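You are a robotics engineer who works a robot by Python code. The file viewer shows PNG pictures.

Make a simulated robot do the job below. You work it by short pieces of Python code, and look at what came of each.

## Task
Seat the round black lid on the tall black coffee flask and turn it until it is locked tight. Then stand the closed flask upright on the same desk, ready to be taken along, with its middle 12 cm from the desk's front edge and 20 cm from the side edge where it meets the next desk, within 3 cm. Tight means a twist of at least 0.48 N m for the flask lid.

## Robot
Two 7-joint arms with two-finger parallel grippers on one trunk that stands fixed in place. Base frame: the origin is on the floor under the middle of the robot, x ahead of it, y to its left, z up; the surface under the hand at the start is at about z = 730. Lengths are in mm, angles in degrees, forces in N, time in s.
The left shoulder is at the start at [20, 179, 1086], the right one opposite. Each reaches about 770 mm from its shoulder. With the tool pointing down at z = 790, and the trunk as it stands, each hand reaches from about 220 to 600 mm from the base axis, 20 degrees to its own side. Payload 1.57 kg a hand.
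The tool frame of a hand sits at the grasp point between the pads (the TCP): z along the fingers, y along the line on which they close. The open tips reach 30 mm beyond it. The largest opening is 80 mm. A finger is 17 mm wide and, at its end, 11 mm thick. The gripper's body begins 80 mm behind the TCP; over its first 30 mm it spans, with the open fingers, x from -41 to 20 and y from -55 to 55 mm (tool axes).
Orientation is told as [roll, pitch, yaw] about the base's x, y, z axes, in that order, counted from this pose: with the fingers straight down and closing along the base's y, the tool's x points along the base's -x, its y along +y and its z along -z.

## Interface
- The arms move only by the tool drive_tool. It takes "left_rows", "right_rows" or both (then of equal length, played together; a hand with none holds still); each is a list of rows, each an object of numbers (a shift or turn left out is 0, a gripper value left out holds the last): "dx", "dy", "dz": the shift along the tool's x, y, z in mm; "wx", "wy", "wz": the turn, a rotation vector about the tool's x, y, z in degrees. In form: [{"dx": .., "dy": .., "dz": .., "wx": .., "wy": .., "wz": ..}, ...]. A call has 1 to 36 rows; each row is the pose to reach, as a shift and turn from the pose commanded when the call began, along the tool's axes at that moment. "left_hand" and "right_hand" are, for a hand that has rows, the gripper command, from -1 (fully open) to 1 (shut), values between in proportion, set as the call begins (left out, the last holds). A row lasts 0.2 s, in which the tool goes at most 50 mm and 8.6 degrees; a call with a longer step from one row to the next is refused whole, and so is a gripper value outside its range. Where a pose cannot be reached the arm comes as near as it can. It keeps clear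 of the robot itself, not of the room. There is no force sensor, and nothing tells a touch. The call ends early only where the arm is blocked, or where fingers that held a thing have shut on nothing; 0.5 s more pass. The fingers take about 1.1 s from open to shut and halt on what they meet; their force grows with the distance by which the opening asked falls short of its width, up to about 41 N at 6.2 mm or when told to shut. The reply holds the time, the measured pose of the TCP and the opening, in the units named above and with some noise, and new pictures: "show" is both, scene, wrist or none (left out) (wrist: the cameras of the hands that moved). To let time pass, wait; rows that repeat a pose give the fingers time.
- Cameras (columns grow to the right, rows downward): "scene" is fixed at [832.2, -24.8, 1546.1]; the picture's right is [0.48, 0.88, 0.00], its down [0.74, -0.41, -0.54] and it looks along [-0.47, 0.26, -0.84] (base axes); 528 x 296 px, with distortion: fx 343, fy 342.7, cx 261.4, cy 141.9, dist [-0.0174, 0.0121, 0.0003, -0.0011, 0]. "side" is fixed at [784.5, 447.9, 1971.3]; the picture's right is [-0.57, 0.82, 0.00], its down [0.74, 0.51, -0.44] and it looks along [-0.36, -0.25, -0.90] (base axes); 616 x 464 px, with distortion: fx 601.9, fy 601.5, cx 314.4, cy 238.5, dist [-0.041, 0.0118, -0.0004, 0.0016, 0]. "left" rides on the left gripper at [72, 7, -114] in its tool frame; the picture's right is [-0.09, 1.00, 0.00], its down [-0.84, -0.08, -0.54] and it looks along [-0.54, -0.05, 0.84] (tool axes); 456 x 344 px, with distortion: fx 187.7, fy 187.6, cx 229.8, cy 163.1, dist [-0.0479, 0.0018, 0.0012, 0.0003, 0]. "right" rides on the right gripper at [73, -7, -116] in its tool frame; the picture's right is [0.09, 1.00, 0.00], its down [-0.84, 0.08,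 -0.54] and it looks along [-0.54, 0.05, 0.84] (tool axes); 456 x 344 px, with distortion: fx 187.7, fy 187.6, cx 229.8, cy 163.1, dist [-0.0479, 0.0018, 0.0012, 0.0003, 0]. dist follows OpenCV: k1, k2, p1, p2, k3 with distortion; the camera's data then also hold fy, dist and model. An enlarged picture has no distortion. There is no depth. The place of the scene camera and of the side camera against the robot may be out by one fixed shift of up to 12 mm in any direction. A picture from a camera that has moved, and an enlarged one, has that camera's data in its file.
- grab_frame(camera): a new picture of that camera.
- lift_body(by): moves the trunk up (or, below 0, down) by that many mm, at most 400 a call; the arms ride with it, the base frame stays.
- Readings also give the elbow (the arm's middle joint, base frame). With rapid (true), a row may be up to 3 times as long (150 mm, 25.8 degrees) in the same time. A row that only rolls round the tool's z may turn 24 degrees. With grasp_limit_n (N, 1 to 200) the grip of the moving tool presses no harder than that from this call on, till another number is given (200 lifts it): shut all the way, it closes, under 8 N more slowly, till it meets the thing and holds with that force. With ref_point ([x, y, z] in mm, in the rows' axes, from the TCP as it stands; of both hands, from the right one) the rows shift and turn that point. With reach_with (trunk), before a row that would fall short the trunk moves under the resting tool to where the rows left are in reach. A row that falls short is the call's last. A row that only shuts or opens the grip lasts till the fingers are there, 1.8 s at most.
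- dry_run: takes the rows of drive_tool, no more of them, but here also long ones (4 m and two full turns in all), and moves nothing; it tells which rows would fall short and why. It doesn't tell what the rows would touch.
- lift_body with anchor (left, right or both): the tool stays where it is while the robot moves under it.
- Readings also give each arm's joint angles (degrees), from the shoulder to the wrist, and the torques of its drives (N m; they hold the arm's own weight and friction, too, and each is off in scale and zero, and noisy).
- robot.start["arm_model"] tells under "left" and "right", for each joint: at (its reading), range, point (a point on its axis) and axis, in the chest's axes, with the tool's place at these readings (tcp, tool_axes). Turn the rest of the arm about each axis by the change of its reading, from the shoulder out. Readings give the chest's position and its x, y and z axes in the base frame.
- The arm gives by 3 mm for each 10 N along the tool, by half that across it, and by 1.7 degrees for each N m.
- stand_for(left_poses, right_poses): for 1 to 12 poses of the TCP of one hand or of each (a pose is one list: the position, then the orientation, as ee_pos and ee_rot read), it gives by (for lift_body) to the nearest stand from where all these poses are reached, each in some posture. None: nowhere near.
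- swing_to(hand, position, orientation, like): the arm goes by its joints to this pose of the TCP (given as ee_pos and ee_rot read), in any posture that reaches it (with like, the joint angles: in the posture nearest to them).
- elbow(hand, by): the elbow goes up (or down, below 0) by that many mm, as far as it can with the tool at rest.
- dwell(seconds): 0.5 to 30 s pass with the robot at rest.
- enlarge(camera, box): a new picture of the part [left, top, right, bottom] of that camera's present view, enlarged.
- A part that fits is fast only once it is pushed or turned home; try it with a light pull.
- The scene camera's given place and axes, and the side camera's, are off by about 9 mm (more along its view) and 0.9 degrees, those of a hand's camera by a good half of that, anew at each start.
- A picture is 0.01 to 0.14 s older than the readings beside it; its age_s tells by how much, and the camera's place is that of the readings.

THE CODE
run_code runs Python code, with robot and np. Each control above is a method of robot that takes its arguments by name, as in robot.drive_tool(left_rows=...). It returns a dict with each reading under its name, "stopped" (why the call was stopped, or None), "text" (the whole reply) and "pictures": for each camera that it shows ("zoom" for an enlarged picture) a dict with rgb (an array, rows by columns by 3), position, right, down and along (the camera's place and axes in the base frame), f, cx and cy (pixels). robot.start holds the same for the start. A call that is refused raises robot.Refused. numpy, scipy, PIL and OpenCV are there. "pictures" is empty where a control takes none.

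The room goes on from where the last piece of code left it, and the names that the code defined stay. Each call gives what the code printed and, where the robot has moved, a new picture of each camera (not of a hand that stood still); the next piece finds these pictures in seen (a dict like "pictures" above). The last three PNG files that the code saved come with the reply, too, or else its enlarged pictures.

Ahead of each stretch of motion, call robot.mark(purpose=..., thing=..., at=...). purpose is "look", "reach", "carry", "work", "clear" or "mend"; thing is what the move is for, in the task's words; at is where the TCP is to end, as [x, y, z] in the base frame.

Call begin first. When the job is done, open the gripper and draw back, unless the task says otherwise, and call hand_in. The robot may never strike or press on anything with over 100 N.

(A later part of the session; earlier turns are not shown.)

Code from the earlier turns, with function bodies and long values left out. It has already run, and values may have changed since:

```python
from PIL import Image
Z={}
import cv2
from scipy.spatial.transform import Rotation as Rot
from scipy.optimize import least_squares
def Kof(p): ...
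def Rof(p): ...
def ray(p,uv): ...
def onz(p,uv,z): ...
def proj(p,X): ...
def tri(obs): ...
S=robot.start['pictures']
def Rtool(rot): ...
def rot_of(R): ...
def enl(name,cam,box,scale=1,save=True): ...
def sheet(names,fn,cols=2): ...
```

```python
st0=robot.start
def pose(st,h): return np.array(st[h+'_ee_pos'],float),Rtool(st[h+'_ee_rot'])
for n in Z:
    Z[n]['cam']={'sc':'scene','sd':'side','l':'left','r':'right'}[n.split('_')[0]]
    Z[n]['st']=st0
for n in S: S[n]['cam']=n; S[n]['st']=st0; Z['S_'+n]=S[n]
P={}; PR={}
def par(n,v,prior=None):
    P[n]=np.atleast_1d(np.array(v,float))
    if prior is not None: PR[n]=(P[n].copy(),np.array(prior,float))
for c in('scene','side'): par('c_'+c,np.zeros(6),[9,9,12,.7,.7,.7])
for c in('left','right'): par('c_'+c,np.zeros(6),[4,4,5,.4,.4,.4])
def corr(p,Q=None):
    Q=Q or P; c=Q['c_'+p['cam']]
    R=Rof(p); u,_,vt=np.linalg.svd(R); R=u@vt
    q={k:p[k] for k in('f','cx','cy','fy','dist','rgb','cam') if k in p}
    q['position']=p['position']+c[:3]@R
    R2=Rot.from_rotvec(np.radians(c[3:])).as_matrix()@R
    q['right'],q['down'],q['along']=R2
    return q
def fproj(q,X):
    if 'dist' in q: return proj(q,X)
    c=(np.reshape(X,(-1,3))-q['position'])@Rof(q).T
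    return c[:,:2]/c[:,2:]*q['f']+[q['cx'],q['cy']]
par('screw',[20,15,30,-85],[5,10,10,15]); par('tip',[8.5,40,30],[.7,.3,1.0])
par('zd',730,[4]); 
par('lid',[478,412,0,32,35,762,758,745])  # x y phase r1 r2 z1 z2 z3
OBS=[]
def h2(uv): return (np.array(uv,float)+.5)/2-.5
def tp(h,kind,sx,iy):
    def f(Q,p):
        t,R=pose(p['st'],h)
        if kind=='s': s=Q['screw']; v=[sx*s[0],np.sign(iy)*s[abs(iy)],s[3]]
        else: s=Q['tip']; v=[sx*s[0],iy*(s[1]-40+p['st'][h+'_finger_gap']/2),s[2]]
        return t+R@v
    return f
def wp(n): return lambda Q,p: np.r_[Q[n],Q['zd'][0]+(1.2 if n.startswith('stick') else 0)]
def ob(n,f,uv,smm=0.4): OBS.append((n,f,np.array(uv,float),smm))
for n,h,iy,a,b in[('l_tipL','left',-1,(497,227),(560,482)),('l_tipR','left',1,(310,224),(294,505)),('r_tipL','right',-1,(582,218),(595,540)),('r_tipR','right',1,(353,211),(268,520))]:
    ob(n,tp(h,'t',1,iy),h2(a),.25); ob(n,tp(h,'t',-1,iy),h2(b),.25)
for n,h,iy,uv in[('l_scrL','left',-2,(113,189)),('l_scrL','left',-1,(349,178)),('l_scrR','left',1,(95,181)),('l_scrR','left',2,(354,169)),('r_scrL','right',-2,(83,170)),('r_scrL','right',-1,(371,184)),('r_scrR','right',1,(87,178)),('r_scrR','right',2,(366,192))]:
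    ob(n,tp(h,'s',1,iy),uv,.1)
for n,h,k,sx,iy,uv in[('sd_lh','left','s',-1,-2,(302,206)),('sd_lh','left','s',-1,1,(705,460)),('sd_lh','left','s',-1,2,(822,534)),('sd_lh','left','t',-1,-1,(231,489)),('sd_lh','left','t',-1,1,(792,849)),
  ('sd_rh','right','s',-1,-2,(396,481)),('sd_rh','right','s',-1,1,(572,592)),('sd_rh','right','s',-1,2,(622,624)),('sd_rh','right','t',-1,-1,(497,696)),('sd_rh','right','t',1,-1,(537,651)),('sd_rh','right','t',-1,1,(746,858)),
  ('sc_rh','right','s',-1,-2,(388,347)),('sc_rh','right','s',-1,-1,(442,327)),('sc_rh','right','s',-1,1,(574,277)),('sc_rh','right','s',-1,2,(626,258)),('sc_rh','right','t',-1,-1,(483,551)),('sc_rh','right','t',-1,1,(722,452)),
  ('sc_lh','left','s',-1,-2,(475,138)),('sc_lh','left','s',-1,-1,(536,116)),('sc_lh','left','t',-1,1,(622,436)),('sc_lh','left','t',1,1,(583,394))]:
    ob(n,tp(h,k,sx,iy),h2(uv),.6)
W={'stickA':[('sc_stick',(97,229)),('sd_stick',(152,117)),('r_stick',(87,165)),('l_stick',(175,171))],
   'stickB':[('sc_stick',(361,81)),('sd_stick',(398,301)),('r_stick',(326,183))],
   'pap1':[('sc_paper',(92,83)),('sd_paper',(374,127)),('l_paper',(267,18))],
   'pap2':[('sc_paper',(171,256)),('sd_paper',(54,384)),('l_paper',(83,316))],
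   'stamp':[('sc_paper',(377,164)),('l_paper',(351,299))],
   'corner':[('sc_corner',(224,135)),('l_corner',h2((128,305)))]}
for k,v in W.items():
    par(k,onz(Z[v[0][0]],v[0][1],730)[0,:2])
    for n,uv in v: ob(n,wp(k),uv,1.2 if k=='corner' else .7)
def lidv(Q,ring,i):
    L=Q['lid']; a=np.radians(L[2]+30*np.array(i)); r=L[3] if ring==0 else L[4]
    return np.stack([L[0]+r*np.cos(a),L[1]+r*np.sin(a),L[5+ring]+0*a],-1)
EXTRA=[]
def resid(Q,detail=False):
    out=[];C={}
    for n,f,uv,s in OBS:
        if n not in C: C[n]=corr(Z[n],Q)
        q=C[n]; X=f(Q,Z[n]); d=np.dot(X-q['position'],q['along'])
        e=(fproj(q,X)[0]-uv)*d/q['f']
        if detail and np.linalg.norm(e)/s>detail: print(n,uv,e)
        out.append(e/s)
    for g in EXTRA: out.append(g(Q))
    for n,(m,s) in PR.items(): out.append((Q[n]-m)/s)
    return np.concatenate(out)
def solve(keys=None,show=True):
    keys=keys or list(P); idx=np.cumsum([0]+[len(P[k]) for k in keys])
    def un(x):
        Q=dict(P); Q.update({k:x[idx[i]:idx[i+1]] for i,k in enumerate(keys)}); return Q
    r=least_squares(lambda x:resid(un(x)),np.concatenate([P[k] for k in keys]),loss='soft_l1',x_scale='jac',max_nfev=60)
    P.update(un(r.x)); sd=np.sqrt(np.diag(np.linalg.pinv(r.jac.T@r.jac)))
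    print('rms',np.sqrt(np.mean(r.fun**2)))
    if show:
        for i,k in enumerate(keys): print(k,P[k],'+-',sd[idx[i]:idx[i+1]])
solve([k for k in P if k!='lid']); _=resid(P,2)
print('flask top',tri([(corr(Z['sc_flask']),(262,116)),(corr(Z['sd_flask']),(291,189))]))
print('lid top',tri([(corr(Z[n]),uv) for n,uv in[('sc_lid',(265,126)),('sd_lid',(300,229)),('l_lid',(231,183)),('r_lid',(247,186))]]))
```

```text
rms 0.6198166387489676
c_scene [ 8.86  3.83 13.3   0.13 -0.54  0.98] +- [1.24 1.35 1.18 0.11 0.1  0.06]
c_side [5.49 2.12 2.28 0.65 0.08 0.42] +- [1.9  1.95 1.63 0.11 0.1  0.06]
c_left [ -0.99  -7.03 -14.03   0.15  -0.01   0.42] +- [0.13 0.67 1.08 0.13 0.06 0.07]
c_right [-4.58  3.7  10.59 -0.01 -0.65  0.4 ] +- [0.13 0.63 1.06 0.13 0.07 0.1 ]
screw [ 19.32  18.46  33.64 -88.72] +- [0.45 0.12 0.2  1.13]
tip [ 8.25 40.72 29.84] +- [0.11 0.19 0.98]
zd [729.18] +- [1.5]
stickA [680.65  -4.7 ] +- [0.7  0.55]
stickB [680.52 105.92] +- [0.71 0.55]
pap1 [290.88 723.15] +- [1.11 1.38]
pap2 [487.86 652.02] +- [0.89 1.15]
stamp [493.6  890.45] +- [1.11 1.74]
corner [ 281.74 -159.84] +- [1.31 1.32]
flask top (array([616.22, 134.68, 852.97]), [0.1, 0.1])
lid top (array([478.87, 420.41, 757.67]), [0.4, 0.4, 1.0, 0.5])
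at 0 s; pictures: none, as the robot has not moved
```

```python
LO={('sd_lid',1):[(304,78),(380,105),(436,166),(455,246),(433,324),(372,378),(292,392),(214,364),(158,301),(141,220),(166,144),(226,91)],
('sd_lid',0):[(303,88),(374,113),(426,169),(443,243),(423,313),(367,360),(295,372),(224,346),(174,290),(159,217),(180,147),(233,99)],
('sd_lid',2):[(369,387),(290,402),(208,373),(152,311),(135,229)],
('l_lid',1):[(232,59),(293,70),(337,112),(350,172),(332,232),(287,277),(230,296),(174,287),(131,250),(114,191),(128,131),(172,81)],
('l_lid',2):[(229,50),(289,61),(167,73),(124,123),(109,185)],
('r_lid',0):[(257,109),(311,103),(345,118),(352,153),(329,198),(286,239),(233,265),(184,273),(152,258),(143,225),(159,181),(201,139)],
('r_lid',1):[(250,97),(189,129),(142,177),(121,224),(130,258),(168,275),(346,108)],
('r_lid',2):[(225,86),(165,118),(101,216),(108,249),(283,79)],
('sc_lid',0):[(257,70),(293,79),(321,101),(334,130),(328,157),(304,176),(271,181),(236,173),(209,151),(197,122),(203,95),(225,76)]}
X=onz(corr(Z['sd_lid']),LO['sd_lid',0],757.7); c=X.mean(0)
ang=np.degrees(np.arctan2(X[:,1]-c[1],X[:,0]-c[0])); print(ang%30,np.linalg.norm(X-c,axis=1))
ph=np.degrees(np.angle(np.mean(np.exp(1j*np.radians(ang)*12))))/12
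r1=np.linalg.norm(X-c,axis=1).mean()
P['lid']=np.array([c[0],c[1],ph,r1,r1+3.2,757.7,754,742])
for (n,ring),uvs in LO.items():
    pr=fproj(corr(Z[n]),lidv(P,ring,np.arange(12)))
    for uv in uvs:
        i=int(np.argmin(np.linalg.norm(pr-uv,axis=1)))
        ob(n,(lambda Q,p,ring=ring,i=i:lidv(Q,ring,i)),uv,.9)
def dark_contour(n,thr,seed):
    g=cv2.GaussianBlur(Z[n]['rgb'].mean(2).astype(np.float32),(0,0),.7)
    m=(g<thr).astype(np.uint8); k,lab=cv2.connectedComponents(m)
    m=(lab==lab[seed[1],seed[0]]).astype(np.uint8)
    return max(cv2.findContours(m,cv2.RETR_EXTERNAL,cv2.CHAIN_APPROX_NONE)[0],key=len)[:,0].astype(float)
rim={'sc_flask':dark_contour('sc_flask',85,(262,130))[::12],'sd_flask':dark_contour('sd_flask',85,(290,200))[::20]}
rim['l_stick']=np.array([(216,190),(222,171),(238,153),(280,141),(323,149),(228,226),(257,253),(287,267)],float)
rim['r_flask']=np.array([(178,250),(187,222),(207,201),(186,274),(208,288),(240,292),(275,286)],float)
par('flask',[616,135,852,36.])
def rimres(Q):
    F=Q['flask'];o=[]
    for n,pts in rim.items():
        X=onz(corr(Z[n],Q),pts,F[2]); o.append((np.linalg.norm(X[:,:2]-F[:2],axis=1)-F[3])/.8)
    return np.concatenate(o)
EXTRA.append(rimres)
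solve(); _=resid(P,2)
def circ(c,r,z,n=120):
    a=np.linspace(0,2*np.pi,n); return np.c_[c[0]+r*np.cos(a),c[1]+r*np.sin(a),np.full(n,z)]
def overlay(n,curves,scale=1):
    im=cv2.resize(Z[n]['rgb'],None,fx=scale,fy=scale,interpolation=cv2.INTER_CUBIC).copy(); q=corr(Z[n])
    for X in curves:
        for u in (fproj(q,X)+.5)*scale-.5:
            if np.all(np.abs(u)<5000): cv2.circle(im,(int(round(u[0])),int(round(u[1]))),0 if scale==1 else 1,(255,0,0),-1)
    Z['ov_'+n]={'rgb':im}; return 'ov_'+n
F=P['flask']
sheet([overlay(n,[circ(F,F[3],F[2]),circ(F,F[3],P['zd'][0])]) for n in['sc_flask','sd_flask','l_flask','r_flask']],'s1.png')
for n,pts in [('scene',[(106,173),(148,295),(0,217),(480,17)]),('side',[(220,181),(0,428),(0,34),(615,422)]),('left',[(4,44),(110,221),(270,0)]),('right',[(158,0),(176,238),(325,0),(455,26)])]:
    print(n,onz(corr(S[n]),pts,P['zd'][0])[:,:2].tolist())
```

```text
[ 1.04  0.55  0.1  29.65  0.03 29.97  0.23  0.09  0.47  0.43  0.07  0.21] [31.21 31.09 31.33 31.29 31.6  31.18 31.01 30.99 31.16 30.91 31.24 31.61]
rms 0.49490334005957143
c_scene [ 8.53  3.94 13.66  0.11 -0.57  0.97] +- [1.1  1.22 1.1  0.1  0.09 0.05]
c_side [5.74 2.67 2.68 0.62 0.1  0.41] +- [1.74 1.73 1.46 0.09 0.09 0.05]
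c_left [ -0.98  -7.07 -13.84   0.15  -0.02   0.38] +- [0.13 0.64 1.02 0.11 0.05 0.06]
c_right [-4.67  3.65 10.76 -0.   -0.69  0.5 ] +- [0.1  0.61 1.   0.11 0.05 0.06]
screw [ 19.33  18.43  33.6  -88.58] +- [0.41 0.12 0.19 1.1 ]
tip [ 8.25 40.69 29.86] +- [0.11 0.17 0.97]
zd [729.54] +- [1.35]
lid [479.27 420.39   0.15  31.17  34.59 758.37 754.71 745.85] +- [0.56 0.47 0.19 0.17 0.15 1.22 1.25 1.29]
stickA [680.46  -4.49] +- [0.69 0.52]
stickB [680.34 105.98] +- [0.69 0.51]
pap1 [291.13 722.81] +- [1.02 1.16]
pap2 [487.96 651.74] +- [0.85 1.03]
stamp [493.85 890.29] +- [1.03 1.57]
corner [ 281.91 -159.15] +- [1.25 1.22]
flask [616.28 134.27 854.34  34.56] +- [0.41 0.28 1.15 0.1 ]
scene [[281.65056677508016, -162.36255158882176], [617.2372296529674, -160.4826882723992], [281.40094631926297, -418.26083794302485], [278.4145093312218, 1230.117426452571]]
side [[300.71454805613484, -161.6732117602906], [1005.4274961897368, -160.66929168087387], [285.26345442149335, -966.4683860789964], [280.7617821653871, 841.1910936148495]]
left [[283.5265964204715, -162.5819491007992], [876.414627539851, -160.25168845623756], [278.87212620420087, 433.9735804443285]]
right [[309.04868513097114, -162.6971341584442], [944.2166858612343, -162.7889515807676], [278.657332012823, 115.15065980884444], [273.8774124295693, 375.48662069850366]]
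at 0 s; pictures: s1.png
```

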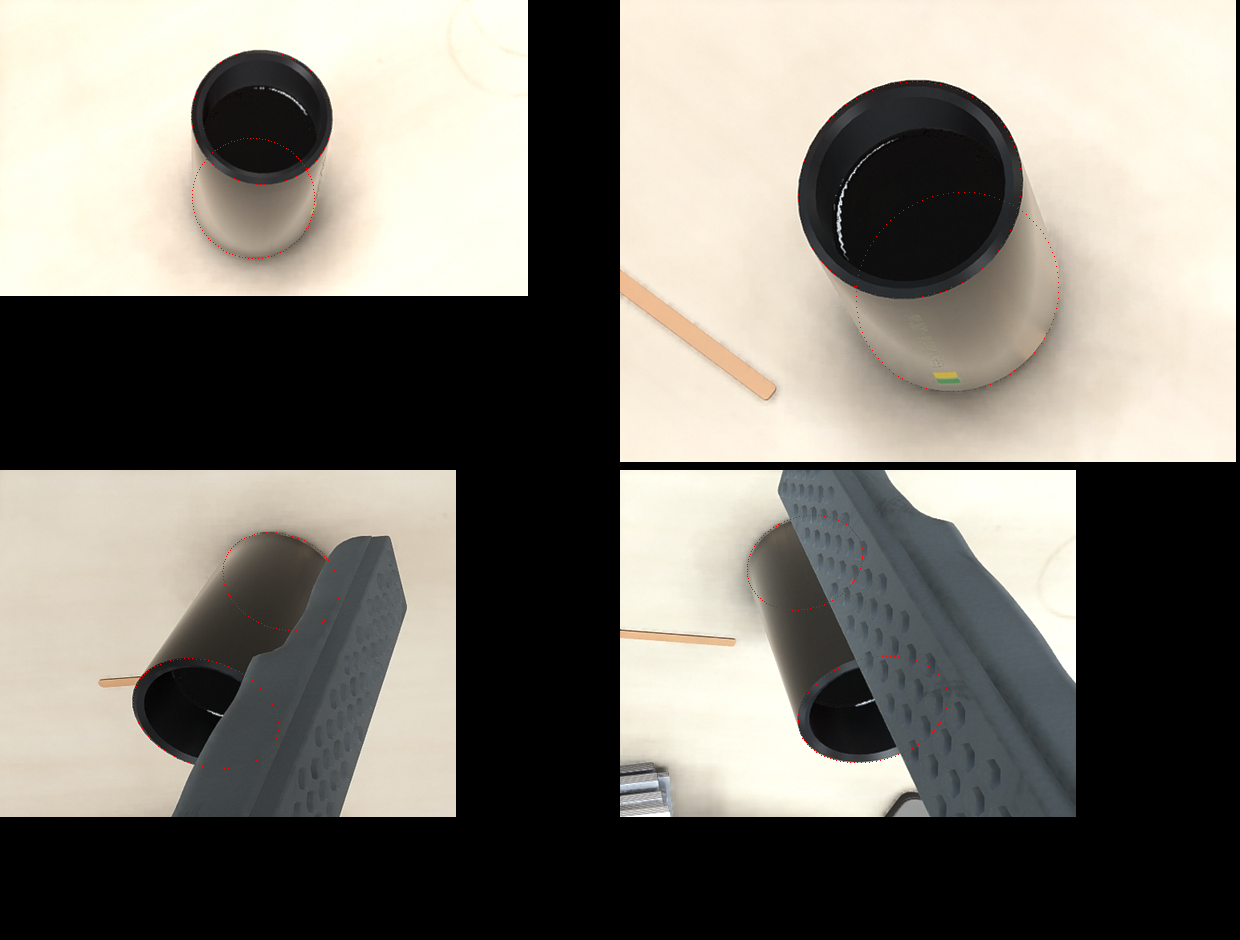

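```python
from scipy.spatial.transform import Slerp
from scipy.interpolate import CubicSpline
CMD={'left':(np.array([435.0,344.5,1077.0]),Rtool([0,0,0])),'right':(np.array([427.3,-28.8,1018.6]),Rtool([0,0,0]))}
def Rside(psi,th):
    a,b=np.radians([psi,th]); z=np.array([np.cos(a)*np.cos(b),np.sin(a)*np.cos(b),-np.sin(b)])
    y=np.array([np.sin(a),-np.cos(a),0]); return np.c_[np.cross(y,z),y,z]
def Rdown(yaw): return Rtool([0,0,yaw])
def rows_of(h,poses):
    p0,R0=CMD[h]; o=[]
    for p,R in poses:
        d=R0.T@(np.array(p)-p0); w=np.degrees(Rot.from_matrix(R0.T@R).as_rotvec())
        o.append(dict(zip(['dx','dy','dz','wx','wy','wz'],map(float,np.r_[d,w]))))
    return o
print(Rside(45,10))
print(robot.stand_for(left_poses=[[616,134,885,0,0,0]])['text'])
print(robot.stand_for(left_poses=[[470,100,885,0,0,0],[479,420,777,0,0,105]],right_poses=[[616,134,810,*rot_of(Rside(45,10))],[470,100,810,*rot_of(Rside(55,10))],[400,40,810,*rot_of(Rside(60,10))]])['text'])
for psi in(35,45,55):
    R=Rside(psi,10); g=np.array([616.3,134.3,810])
    r=robot.dry_run(right_rows=rows_of('right',[(g-100*R[:,2],R),(g,R),([470,100,810],Rside(55,10)),([400,40,810],Rside(60,10)),(np.array([400,40,810])-100*Rside(60,10)[:,2],Rside(60,10))]))
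    print(psi,r['text'])
for n,pts in[('sd_flask',[(195,190),(385,188),(290,97),(290,281)]),('sc_flask',[(203,116),(321,118),(262,62),(262,173)])]:
    print(n,np.linalg.norm(onz(corr(Z[n]),pts,854)[:,:2]-P['flask'][:2],axis=1))
L=P['lid']
sheet([overlay(n,[circ(L,28,P['zd'][0],80),circ(L,28,P['zd'][0]+8,80)]) for n in['sc_lid','r_lid']],'s1.png')
```

```text
[[ 0.12  0.71  0.7 ]
 [ 0.12 -0.71  0.7 ]
 [ 0.98  0.   -0.17]]
by: None
by: -100.0
35 every row is in reach
45 every row is in reach
55 every row is in reach
sd_flask [29.42 29.62 29.51 29.3 ]
sc_flask [28.74 29.48 28.48 28.96]
at 0 s; pictures: scene, side, s1.png
```

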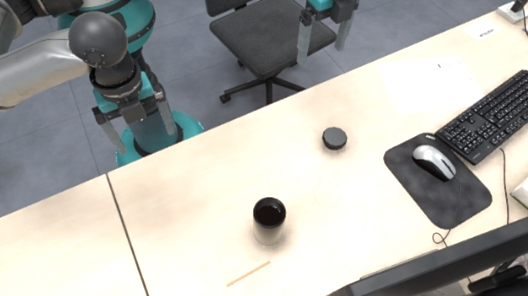

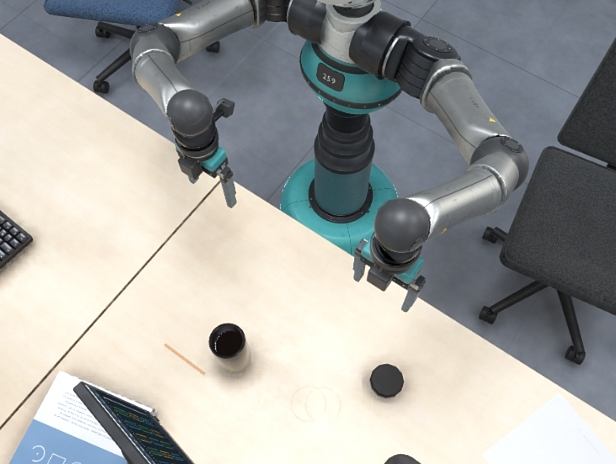

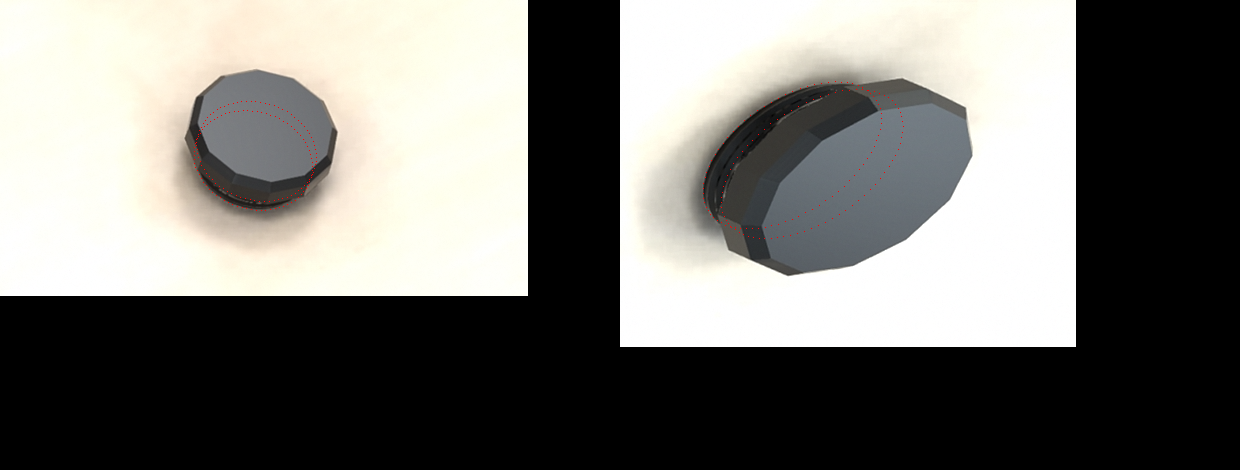

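```python
AM=robot.start['arm_model']
def fk(h,q,chest=(0.2,0.3,1086.4)):
    m=AM[h]; R=np.eye(3); t=np.zeros(3); pts=[];axs=[]
    for i in range(7):
        a=np.array(m['axis'][i]); a=a/np.linalg.norm(a); p=np.array(m['point'][i])
        pts.append(R@p+t+chest); axs.append(R@a)
        Ri=Rot.from_rotvec(a*np.radians(q[i]-m['at'][i])).as_matrix()
        t=R@(p-Ri@p)+t; R=R@Ri
    return R@m['tcp']+t+chest, R@np.array(m['tool_axes']).T, np.array(pts),np.array(axs)
def ik(h,p,R,q0,w=.03):
    rg=np.array(AM[h]['range']); q0=np.clip(q0,rg[:,0]+.01,rg[:,1]-.01)
    def f(q):
        a,B,_,_=fk(h,q); return np.r_[a-p,200*Rot.from_matrix(B@R.T).as_rotvec(),w*(q-q0)]
    r=least_squares(f,q0,bounds=(rg[:,0],rg[:,1])); return r.x,np.linalg.norm(r.fun[:6])
def ease(n,a=.3):
    t=np.linspace(0,1,2001); v=np.minimum(1,np.minimum(t,1-t)/a); v=.5-.5*np.cos(np.pi*v); s=np.cumsum(v); s=(s-s[0])/(s[-1]-s[0])
    return np.interp(np.arange(1,n+1)/n,t,s)
def bez(pts,s):
    pts=[np.array(p,float) for p in pts]
    while len(pts)>1: pts=[(1-s)*a+s*b for a,b in zip(pts,pts[1:])]
    return pts[0]
def path(ctrl,R0,R1,n,a=.3):
    w=Rot.from_matrix(R1@R0.T).as_rotvec()
    return [(bez(ctrl,s),Rot.from_rotvec(w*s).as_matrix()@R0) for s in ease(n,a)]
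def steps(h,poses):
    pp=[CMD[h]]+list(poses)
    return max(np.linalg.norm(a[0]-b[0]) for a,b in zip(pp,pp[1:])),max(np.degrees(Rot.from_matrix(a[1].T@b[1]).magnitude()) for a,b in zip(pp,pp[1:]))
def sim(h,poses,q,every=4):
    for i,(p,R) in enumerate(poses):
        q,e=ik(h,p,R,q)
        if i%every==every-1 or i==len(poses)-1: print(i,p,q,round(e,1),'elb',fk(h,q)[2][3],'wr',fk(h,q)[2][5])
    return q
Rg=Rside(42,10); g=np.array([616.3,134.3,810]); hd=np.r_[np.cos(np.radians(42)),np.sin(np.radians(42)),0]
pre=g-90*hd+[0,0,6]
pr=path([CMD['right'][0],pre-50*hd+[0,0,30],pre],CMD['right'][1],Rg,26,.25)
print(steps('right',pr)); qr=sim('right',pr,np.array(st0['right_joint angles']))
qr=sim('right',path([pre,g],Rg,Rg,4),qr); qr=sim('right',path([g,[470,100,810]],Rg,Rside(55,10),4),qr)
pl=path([CMD['left'][0],[479.3,420.4,930],[479.3,420.4,815]],CMD['left'][1],Rdown(135),26,.25)
print(steps('left',pl)); ql=sim('left',pl,np.array(st0['left_joint angles']))
p2=path([[479.3,420.4,815],[479.3,420.4,777]],Rdown(135),Rdown(135),2)+path([[479.3,420.4,777],[479,420,930],[470,100,930]],Rdown(135),Rdown(105),12)
ql=sim('left',p2,ql)
print(robot.dry_run(left_rows=rows_of('left',pl),right_rows=rows_of('right',pr))['text'])
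for y2 in(90,105,120,135):
    ps=[(np.array([479.3,420.4,815]),Rdown(135)),(np.array([479.3,420.4,777]),Rdown(135)),(np.array([479.3,400,900]),Rdown(135)),(np.array([470,100,930]),Rdown(y2))]+[(np.array([470,100,888]),Rdown(y2-a)) for a in range(0,361,15)]
    print(y2,robot.dry_run(left_rows=rows_of('left',ps))['text'])
```

```text
(np.float64(18.327530127670286), np.float64(7.596537894308587))
3 [ 436.2   -21.52 1000.64] [  92.3    18.92  -68.49   81.61  -87.17  108.58 -109.87] 0.0 elb [ 303.61 -248.41 1108.12] wr [ 442.18  -39.81 1209.76]
7 [465.9    2.93 942.88] [ 80.35  22.29 -64.25  78.61 -87.02  92.08 -97.63] 0.0 elb [ 297.45 -265.79 1051.67] wr [ 476.83  -81.53 1134.84]
11 [493.96  26.3  892.34] [ 66.33  25.63 -58.95  79.39 -87.62  71.4  -84.44] 0.0 elb [ 276.14 -283.02  990.08] wr [ 481.49 -116.4  1045.9 ]
15 [518.    46.64 853.8 ] [ 52.01  26.32 -54.35  82.03 -91.48  48.06 -69.15] 0.0 elb [ 244.09 -287.44  932.39] wr [ 458.78 -125.38  958.69]
19 [538.    63.94 827.28] [  38.35   21.46  -49.26   83.7  -108.96   25.96  -43.55] 0.0 elb [ 207.7  -265.51  879.11] wr [ 421.57 -100.44  886.61]
23 [548.85  73.57 816.46] [  25.53    8.5   -34.71   83.13 -133.64   22.11  -26.01] 0.0 elb [ 166.31 -205.99  834.32] wr [397.03 -66.59 853.91]
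25 [549.42  74.08 816.  ] [  24.86    7.53  -33.78   83.04 -134.93   21.99  -25.36] 0.0 elb [ 163.73 -201.48  832.4 ] wr [395.74 -64.32 852.47]
3 [616.3 134.3 810. ] [ 45.15  -1.79 -48.37  49.31 -99.1    7.59 -50.53] 0.1 elb [ 239.35 -148.65  894.88] wr [462.52  -4.03 846.62]
3 [470. 100. 810.] [  20.85   15.51  -41.32   94.08 -119.81   23.73  -34.87] 0.0 elb [ 141.68 -238.79  827.02] wr [351.39 -69.42 846.47]
(np.float64(16.315653736592143), np.float64(6.923076923076937))
3 [ 439.59  352.36 1061.45] [ 113.56   54.45  -89.56   70.61   96.79 -112.98   24.77] 0.0 elb [ 196.38  400.02 1163.46] wr [ 439.54  352.39 1271.45]
7 [ 453.98  377.01 1007.19] [ 107.99   56.48  -92.03   68.8    94.66 -105.67   45.72] 0.0 elb [ 195.87  406.68 1142.41] wr [ 453.91  377.02 1217.19]
11 [465.85 397.36 951.43] [101.93  57.08 -94.1   65.55  93.46 -98.07  69.1 ] 0.0 elb [ 198.61  408.64 1122.06] wr [ 465.78  397.34 1161.43]
15 [474.   411.32 898.37] [ 95.91  56.49 -95.67  61.67  93.22 -90.9   93.36] 0.0 elb [ 203.75  406.78 1102.6 ] wr [ 473.94  411.28 1108.37]
19 [478.42 418.89 848.02] [ 90.04  55.12 -96.84  57.81  93.66 -84.25 118.5 ] 0.0 elb [ 209.77  402.35 1083.18] wr [ 478.38  418.83 1058.02]
23 [479.3  420.4  816.74] [ 86.37  54.   -97.46  55.62  94.14 -80.21 135.39] 0.0 elb [ 213.42  398.63 1070.47] wr [ 479.28  420.32 1026.74]
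25 [479.3 420.4 815. ] [ 86.16  53.94 -97.5   55.51  94.17 -79.99 136.36] 0.0 elb [ 213.62  398.41 1069.75] wr [ 479.28  420.32 1025.  ]
3 [479.25 419.49 792.52] [ 83.41  52.97 -97.68  54.04  94.43 -77.2  134.28] 0.0 elb [ 216.23  395.1  1059.97] wr [ 479.22  419.41 1002.52]
7 [476.82 339.99 891.8 ] [ 95.52  54.13 -95.91  72.92  93.51 -89.57 138.61] 0.0 elb [ 213.03  399.   1102.11] wr [ 476.78  339.92 1101.8 ]
11 [470.91 132.21 929.59] [ 98.88  33.78 -93.34  83.32  97.14 -92.46 156.02] 0.0 elb [ 275.11  317.96 1124.59] wr [ 470.85  132.16 1139.59]
13 [470. 100. 930.] [ 98.78  29.18 -93.09  82.05  97.43 -92.25 157.8 ] 0.0 elb [ 285.31  296.85 1125.84] wr [ 469.94   99.95 1140.  ]
every row is in reach
90 left hand would fall short: row 24, 25, 26 (row 24: joint 3, 7 at its end (1 is at the shoulder); short by 1.0 mm and 29.0 degrees; another posture of the arm reaches the last pose; with reach_with the robot looks for a place from which the rows are in reach)
105 left hand would fall short: row 25, 26, 27 (row 25: joint 3, 7 at its end (1 is at the shoulder); short by 1.0 mm and 29.0 degrees; another posture of the arm reaches the last pose; with reach_with the robot looks for a place from which the rows are in reach)
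120 left hand would fall short: row 26, 27, 28 (row 26: joint 3, 7 at its end (1 is at the shoulder); short by 1.0 mm and 29.0 degrees; another posture of the arm reaches the last pose; with reach_with the robot looks for a place from which the rows are in reach)
135 left hand would fall short: row 27, 28, 29 (row 27: joint 3, 7 at its end (1 is at the shoulder); short by 1.0 mm and 29.0 degrees; another posture of the arm reaches the last pose; with reach_with the robot looks for a place from which the rows are in reach)
at 0 s; pictures: scene, side
```

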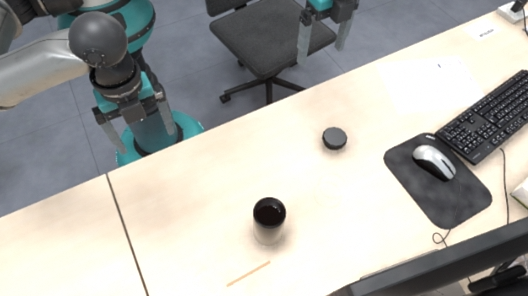

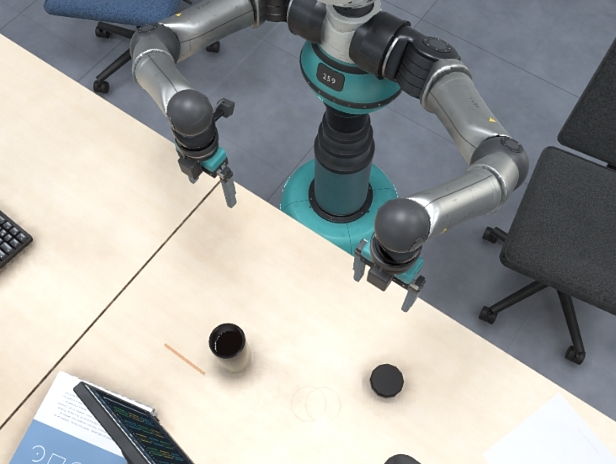

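```python
LOG=[]
def drive(h,poses,hand=None,**kw):
    global ST
    a={h+'_rows':rows_of(h,poses)}
    if hand is not None: a[h+'_hand']=hand
    r=robot.drive_tool(**a,**kw); ST=r; LOG.append(r)
    if r['stopped'] is None: CMD[h]=(np.array(poses[-1][0],float),poses[-1][1])
    print(r['text'])
    p,R=pose(r,h); print('err',p-poses[-1][0],np.degrees(Rot.from_matrix(R@poses[-1][1].T).as_rotvec()))
    return r
pr=path([CMD['right'][0],pre-50*hd+[0,0,30],pre],CMD['right'][1],Rg,23,.22)
hp=np.array([[x,y,z] for x in(-9,9) for y in(-55,-40,40,55) for z in(30,0,-80)]+[[-60,0,-100],[90,0,-116]],float)
print(steps('right',pr),min(np.linalg.norm((p+hp@R.T)[:,:2]-g[:2],axis=1).min() for p,R in pr),min((p+hp@R.T)[:,2].min() for p,R in pr))
assert steps('right',pr)[1]<8.55
robot.mark(purpose='reach',thing='tall black coffee flask',at=g.tolist())
r=drive('right',pr,hand=-1)
```

```text
(np.float64(20.143804763785585), np.float64(8.25710640685716)) 70.0917413411392 774.2763525859606
time_s: 5.0
left_ee_pos: [434.9, 344.3, 1077.2]
left_ee_rot: [-0.1, 0.0, 0.0]
left_finger_gap: 79.9
left_joint angles: [114.7, 53.5, -88.3, 70.7, 97.3, -115.1, 19.0]
left_joint torques: [11.33, -3.33, 5.04, 0.02, 0.03, -0.07, 0.0]
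left_elbow: [200.1, 398.0, 1169.4]
right_ee_pos: [549.7, 72.7, 816.3]
right_ee_rot: [0.1, 79.8, -138.0]
right_finger_gap: 80.0
right_joint angles: [26.3, 9.5, -37.0, 83.2, -138.0, 20.5, -19.2]
right_joint torques: [9.58, -2.89, 2.18, 5.4, 0.03, -0.61, 0.05]
right_elbow: [166.7, -209.0, 839.3]
right joints allow a turn about the tool's z of: [70.0, -190.0]
trunk travel left (down, up): [-140.0, 430.0]
chest position: [0.3, 0.1, 1086.7]
chest axes: [[1.0, 0.0, -0.0001], [0.0, 1.0, 0.0002], [0.0001, -0.0002, 1.0]]
err [ 0.28 -1.38  0.3 ] [-0.15  0.14 -0.1 ]
at 5 s; pictures: scene, right, side
```

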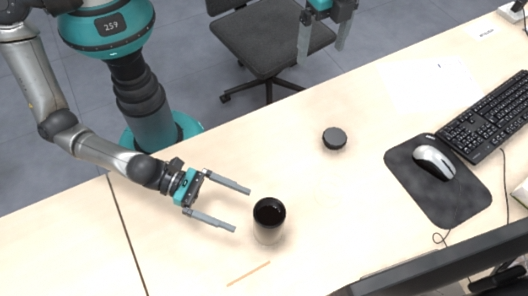

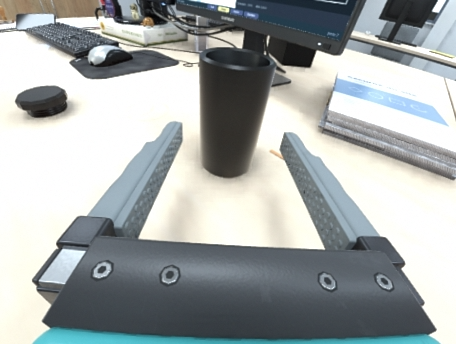

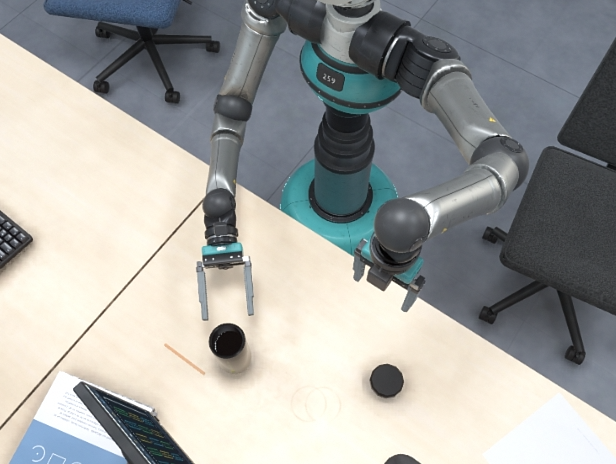

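```python
_enl=enl
def enl(name,cam,box,scale=1,save=False):
    p=_enl(name,cam,box,scale,save); p['st']=ST; return p
def show(n,fn=None): Image.fromarray(Z[n]['rgb']).save(fn or n+'.png')
F=P['flask'];L=P['lid'];zd=P['zd'][0]
enl('r1_flask','right',[150,40,330,180]); enl('r1_lid','right',[10,75,76,125]); enl('sd1_rh','side',[170,235,290,325])
show(overlay('r1_flask',[circ(F,F[3],F[2]),circ(F,F[3],zd)],2))
show(overlay('r1_lid',[lidv(P,k,np.arange(12)) for k in range(3)]+[circ(L,28,zd,40)],2))
def handpts(h,p): return np.array([tp(h,k,sx,iy)(P,p) for k,iys in(('s',(-2,-1,1,2)),('t',(-1,1))) for sx in(-1,1) for iy in iys])
show(overlay('sd1_rh',[handpts('right',Z['sd1_rh'])],2))
```

```text
at 5 s; pictures: ov_r1_flask.png, ov_r1_lid.png, ov_sd1_rh.png
```

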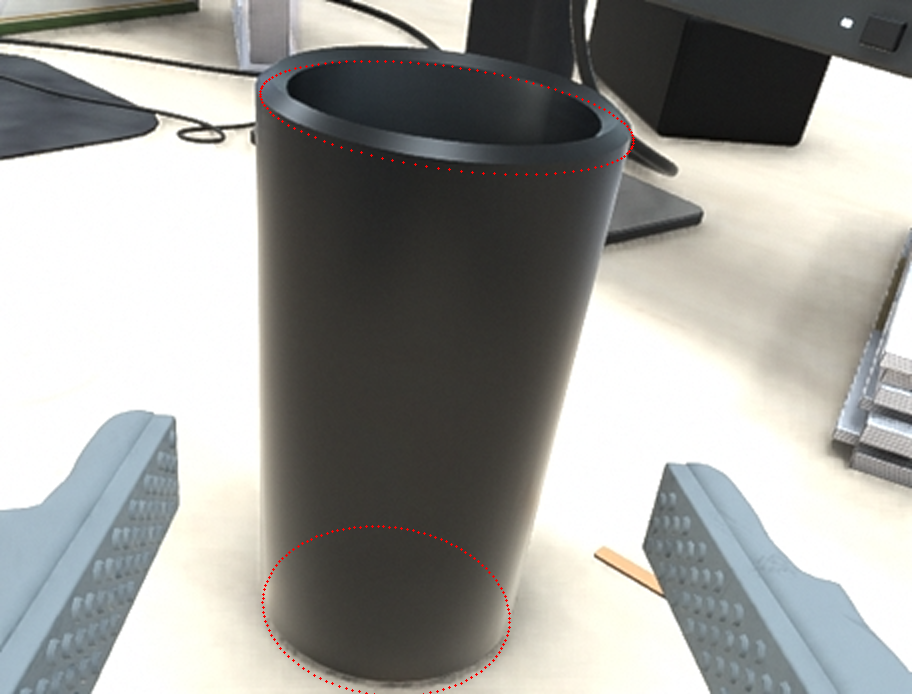

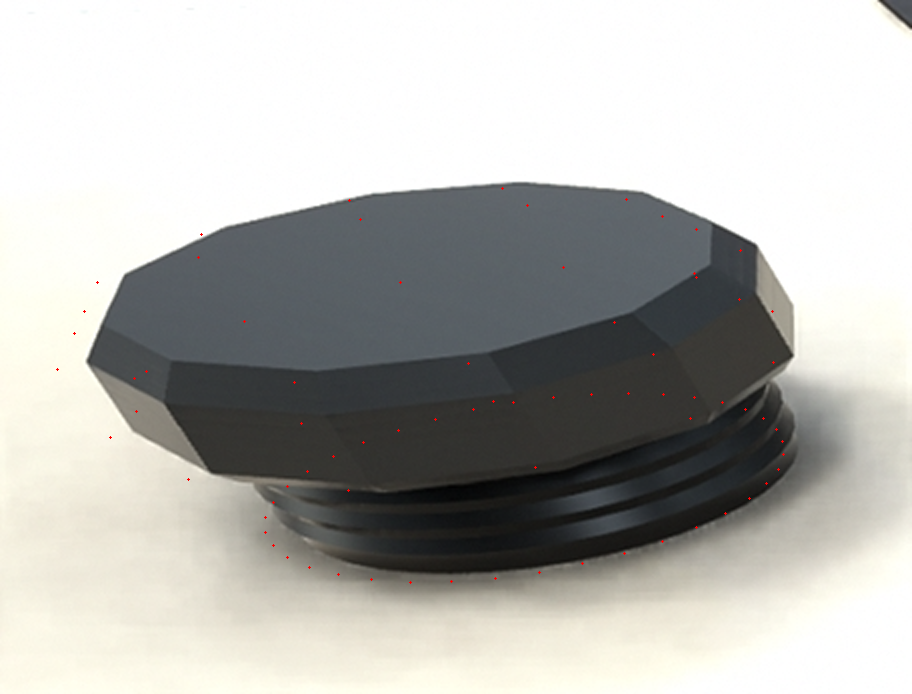

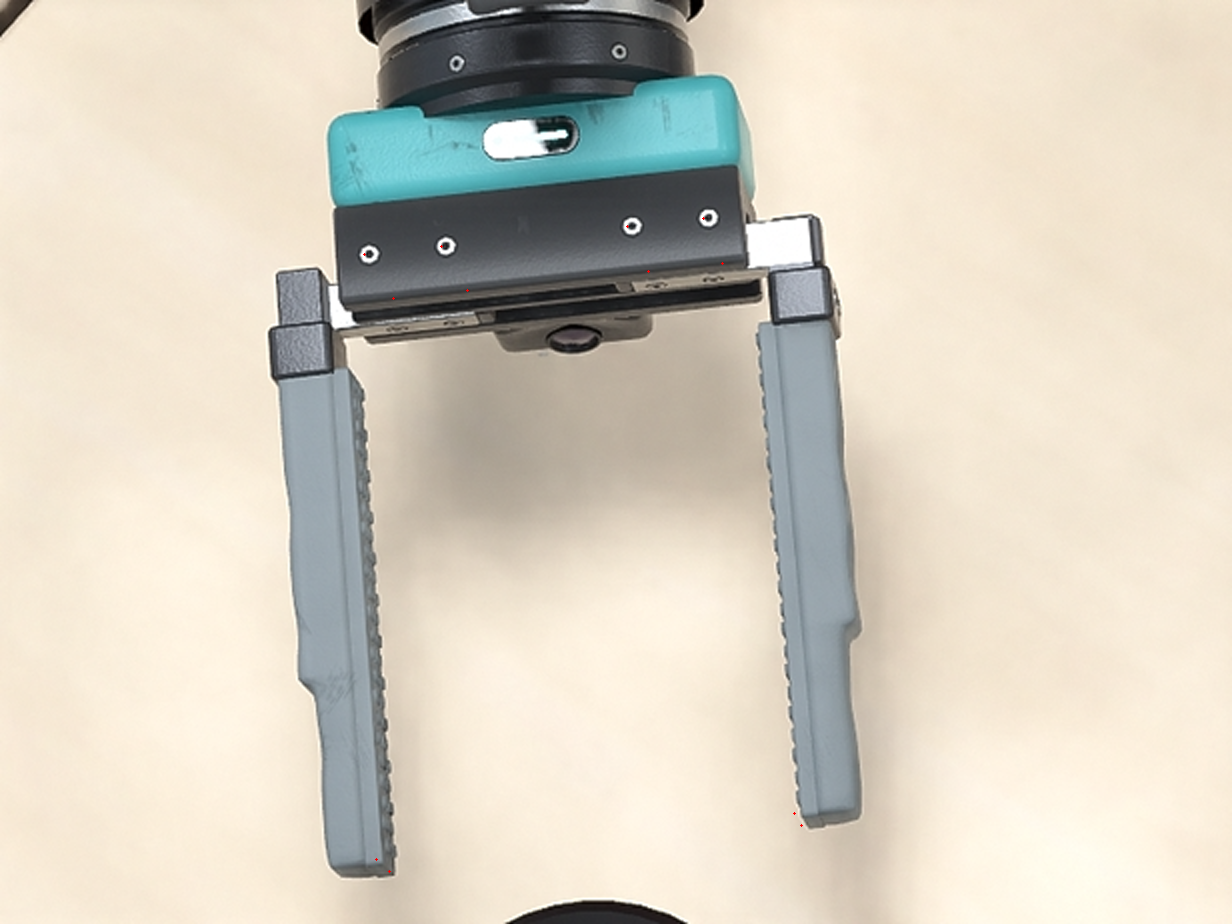

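```python
def skey(st,h): return 'e_%s_%.1f'%(h,st['time_s'])
def need(st,h):
    if skey(st,h) not in P: par(skey(st,h),np.zeros(6),[.5,.5,.5,.15,.15,.15])
def tpose(st,h,Q=None):
    Q=Q or P; t,R=pose(st,h); e=Q.get(skey(st,h))
    return (t,R) if e is None else (t+e[:3],Rot.from_rotvec(np.radians(e[3:])).as_matrix()@R)
_corr=corr
def corr(p,Q=None):
    Q=Q or P; q=_corr(p,Q)
    if p['cam'] in('left','right') and skey(p['st'],p['cam']) in Q:
        e=Q[skey(p['st'],p['cam'])]; D=Rot.from_rotvec(np.radians(e[3:])).as_matrix(); t=np.array(p['st'][p['cam']+'_ee_pos'])
        q['position']=t+e[:3]+D@(q['position']-t)
        for k in('right','down','along'): q[k]=D@q[k]
    return q
def tp(h,kind,sx,iy):
    def f(Q,p):
        t,R=tpose(p['st'],h,Q)
        if kind=='s': s=Q['screw']; v=[sx*s[0],np.sign(iy)*s[abs(iy)],s[3]]
        else: s=Q['tip']; v=[sx*s[0],iy*(s[1]-40+p['st'][h+'_finger_gap']/2),s[2]]
        return t+R@v
    return f
for i,(n,f,uv,s) in enumerate(OBS):
    if f.__closure__ and 'kind' in f.__code__.co_freevars:
        d=dict(zip(f.__code__.co_freevars,[c.cell_contents for c in f.__closure__])); OBS[i]=(n,tp(d['h'],d['kind'],d['sx'],d['iy']),uv,s)
need(st0,'left');need(st0,'right');need(ST,'right')
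for k,sx,iy,uv in[('s',1,2,(369,254)),('s',1,1,(446,246)),('s',1,-1,(632,226)),('s',1,-2,(708,217)),('t',1,1,(381,877)),('t',1,-1,(806,828))]:
    ob('sd1_rh',tp('right',k,sx,iy),h2(uv),.5)
def addlid(n,D,off=(0,0),s=.5):
    for ring,uvs in D.items():
        pr=fproj(corr(Z[n]),lidv(P,ring,np.arange(12)))+off
        for uv in uvs:
            uv=h2(uv); i=int(np.argmin(np.linalg.norm(pr-uv,axis=1)))
            ob(n,(lambda Q,p,ring=ring,i=i:lidv(Q,ring,i)),uv,s)
addlid('r1_lid',{0:[(125,274),(226,228),(372,195),(522,182),(644,193),(713,222),(712,266),(635,313),(490,353),(319,372),(172,361),(103,324)],1:[(87,361),(166,402),(327,415),(514,393),(672,346),(756,292),(757,244)],2:[(212,470),(373,488),(557,464),(711,415),(793,356),(134,429)]},(11,-4))
ob('r1_flask',wp('stickB'),h2((598,551)),.5)
rim['r1_flask']=h2([(257,84),(300,125),(360,146),(440,160),(520,164),(580,159),(620,147),(632,130)])
def rimres(Q):
    F=Q['flask'];o=[]
    for n,pts in rim.items(): o.append(circres(corr(Z[n],Q),pts,F,F[3],F[2])/(.8 if len(pts)>10 else .5))
    return np.concatenate(o)
def circres(q,pts,c,r,z):
    X=onz(q,pts,z); v=X[:,:2]-c[:2]; d=np.linalg.norm(v,axis=1); u=np.c_[v/d[:,None],0*d]; t=np.cross([0,0,1],u)
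    n=np.cross(ray(q,pts),t); n/=np.linalg.norm(n,axis=1)[:,None]
    return (d-r)*np.abs((n*u).sum(1))
EXTRA[:]=[rimres]
PR['tip']=(np.array([8.5,40,30.]),np.array([.7,.7,1.5]))
import time;t=time.time();solve();_=resid(P,2);print(time.time()-t)
F=P['flask'];L=P['lid'];zd=P['zd'][0]
show(overlay('r1_flask',[circ(F,F[3],F[2]),circ(F,29,F[2]+1.5),circ(F,F[3],zd)],2))
show(overlay('r1_lid',[lidv(P,k,np.arange(12)) for k in range(3)]+[circ(L,27,zd,60),circ(L,28.5,zd+2,60)],2))
show(overlay('sd1_rh',[handpts('right',Z['sd1_rh'])],2))
```

```text
rms 0.6272739800789465
c_scene [ 7.89  3.58 12.82  0.11 -0.6   0.83] +- [1.48 1.34 1.47 0.11 0.12 0.09]
c_side [4.93 4.24 1.12 0.5  0.08 0.29] +- [2.19 2.25 2.25 0.12 0.11 0.09]
c_left [ -0.85  -7.02 -15.28   0.26   0.07   0.32] +- [0.18 0.58 0.77 0.11 0.08 0.09]
c_right [-4.44  3.81  9.29  0.05 -0.59  0.38] +- [0.14 0.54 0.74 0.1  0.07 0.08]
screw [ 19.92  18.45  33.63 -89.92] +- [0.38 0.11 0.18 0.8 ]
tip [ 8.27 40.99 29.53] +- [0.11 0.16 0.77]
zd [731.06] +- [0.86]
lid [479.93 419.7    0.04  31.01  34.52 759.85 756.14 747.06] +- [0.76 0.74 0.17 0.13 0.13 0.83 0.83 0.85]
stickA [680.25  -5.61] +- [0.83 0.76]
stickB [680.08 105.12] +- [0.81 0.72]
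pap1 [292.65 722.15] +- [1.33 1.53]
pap2 [489.14 650.78] +- [1.13 1.36]
stamp [495.53 889.07] +- [1.47 2.05]
corner [ 281.39 -158.9 ] +- [1.45 1.45]
flask [616.3  133.56 855.99  34.58] +- [0.54 0.49 0.65 0.12]
e_left_0.0 [ 0.35 -0.22 -0.24  0.03 -0.02 -0.03] +- [0.54 0.52 0.52 0.08 0.11 0.12]
e_right_0.0 [-0.27 -0.11  0.99 -0.1   0.01  0.01] +- [0.5  0.45 0.72 0.09 0.11 0.11]
e_right_5.0 [-0.06  0.32 -0.24 -0.03  0.01  0.11] +- [0.45 0.52 0.53 0.11 0.12 0.1 ]
l_tipR [146.75 252.25] [ 0.1  -0.53]
sd1_rh [190.25 438.25] [ 0.   -2.45]
sd1_rh [402.75 413.75] [-0.98 -2.24]
r1_flask [298.75 275.25] [ 1.13 -0.12]
5.358591079711914
at 5 s; pictures: ov_r1_flask.png, ov_r1_lid.png, ov_sd1_rh.png
```

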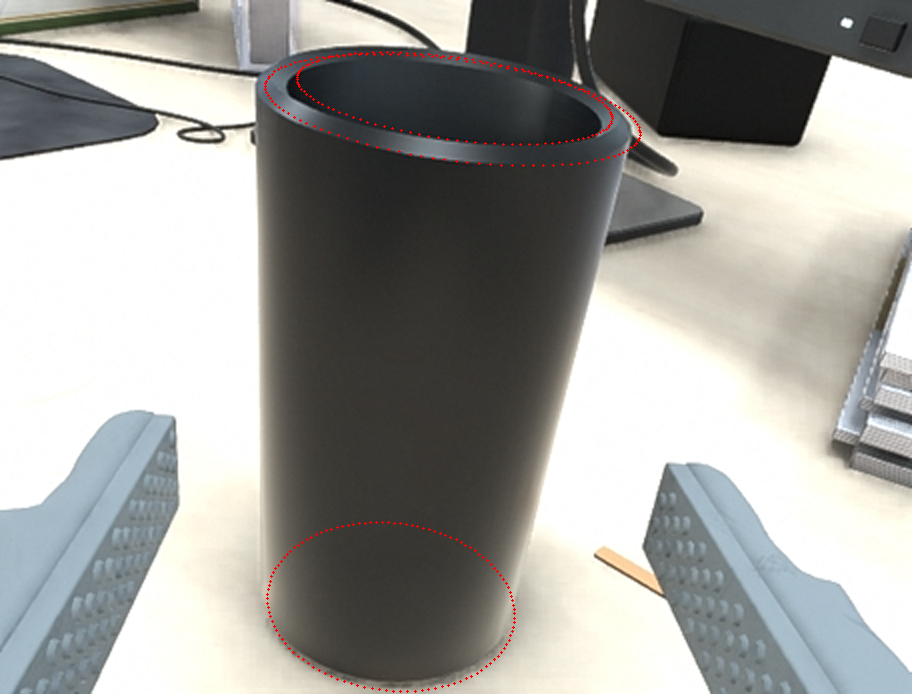

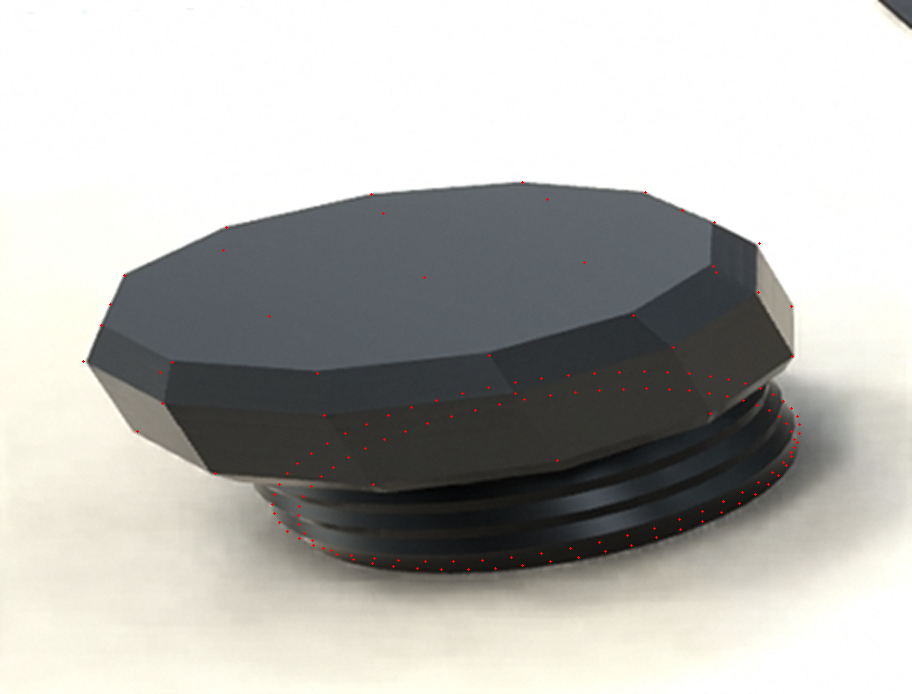

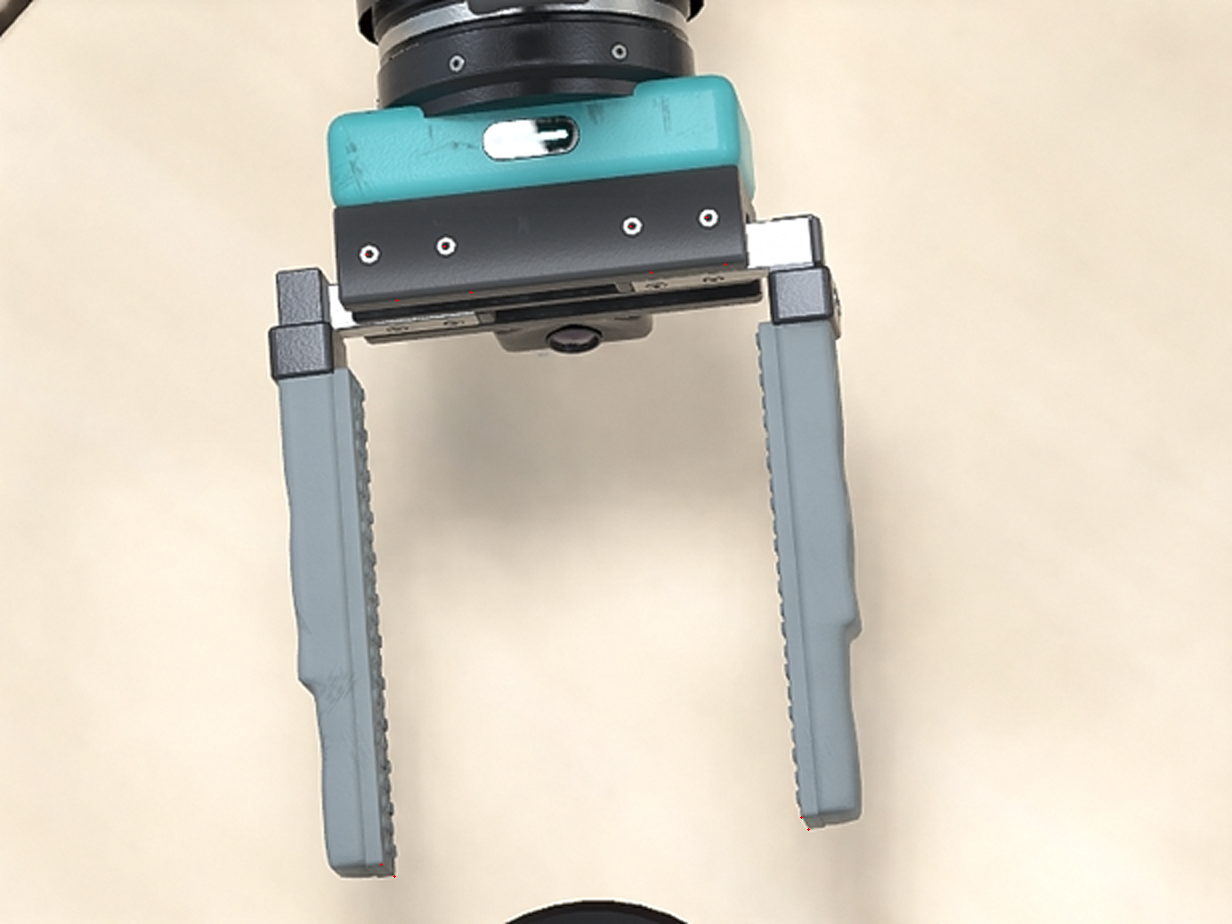

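```python
OBS[:]=[o for o in OBS if not(o[0]=='sd1_rh' and o[2][1]>400)]
g=np.array([615.2,135.8,810.])
robot.mark(purpose='reach',thing='tall black coffee flask',at=g.tolist())
r=drive('right',path([pre,g],Rg,Rg,7,.4))
assert r['stopped'] is None
r=drive('right',[(g,Rg)],hand=1)
```

```text
time_s: 6.7
left_ee_pos: [434.8, 344.6, 1077.2]
left_ee_rot: [-0.1, 0.0, 0.1]
left_finger_gap: 79.9
left_joint angles: [114.7, 53.6, -88.3, 70.7, 97.2, -115.1, 19.0]
left_joint torques: [10.82, -3.33, 4.93, -0.13, 0.11, -0.06, -0.01]
left_elbow: [197.6, 396.6, 1169.2]
right_ee_pos: [615.7, 134.8, 810.3]
right_ee_rot: [0.5, 79.9, -137.6]
right_finger_gap: 80.0
right_joint angles: [50.3, 1.4, -62.7, 49.1, -110.9, 0.8, -24.7]
right_joint torques: [11.78, -3.02, 3.3, 3.95, -0.06, -0.51, 0.11]
right_elbow: [253.6, -159.2, 908.4]
right joints allow a turn about the tool's z of: [170.0, -200.0]
trunk travel left (down, up): [-140.0, 430.0]
chest position: [0.2, 0.3, 1086.7]
chest axes: [[1.0, 0.0, 0.0], [0.0, 1.0, 0.0], [0.0, 0.0, 1.0]]
err [ 0.5 -1.   0.3] [-0.13  0.02 -0.09]
time_s: 7.8
left_ee_pos: [434.8, 344.5, 1077.1]
left_ee_rot: [-0.1, 0.0, 0.1]
left_finger_gap: 79.9
left_joint angles: [114.7, 53.5, -88.3, 70.7, 97.3, -115.1, 19.0]
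left_joint torques: [11.4, -3.23, 4.81, -0.01, 0.04, -0.08, -0.04]
left_elbow: [200.1, 397.7, 1168.6]
right_ee_pos: [615.6, 136.3, 810.4]
right_ee_rot: [0.0, 80.0, -137.9]
right_finger_gap: 68.1
right_joint angles: [49.8, 1.2, -61.4, 49.4, -111.7, 1.5, -25.2]
right_joint torques: [11.84, -3.16, 2.88, 4.12, 0.05, -0.86, 0.06]
right_elbow: [250.9, -157.8, 908.4]
right joints allow a turn about the tool's z of: [170.0, -200.0]
trunk travel left (down, up): [-140.0, 430.0]
chest position: [0.2, 0.3, 1086.7]
chest axes: [[1.0, 0.0, 0.0], [0.0, 1.0, 0.0], [0.0, 0.0, 1.0]]
err [0.4 0.5 0.4] [-0.   0.   0.1]
at 8 s; pictures: scene, right, side
```

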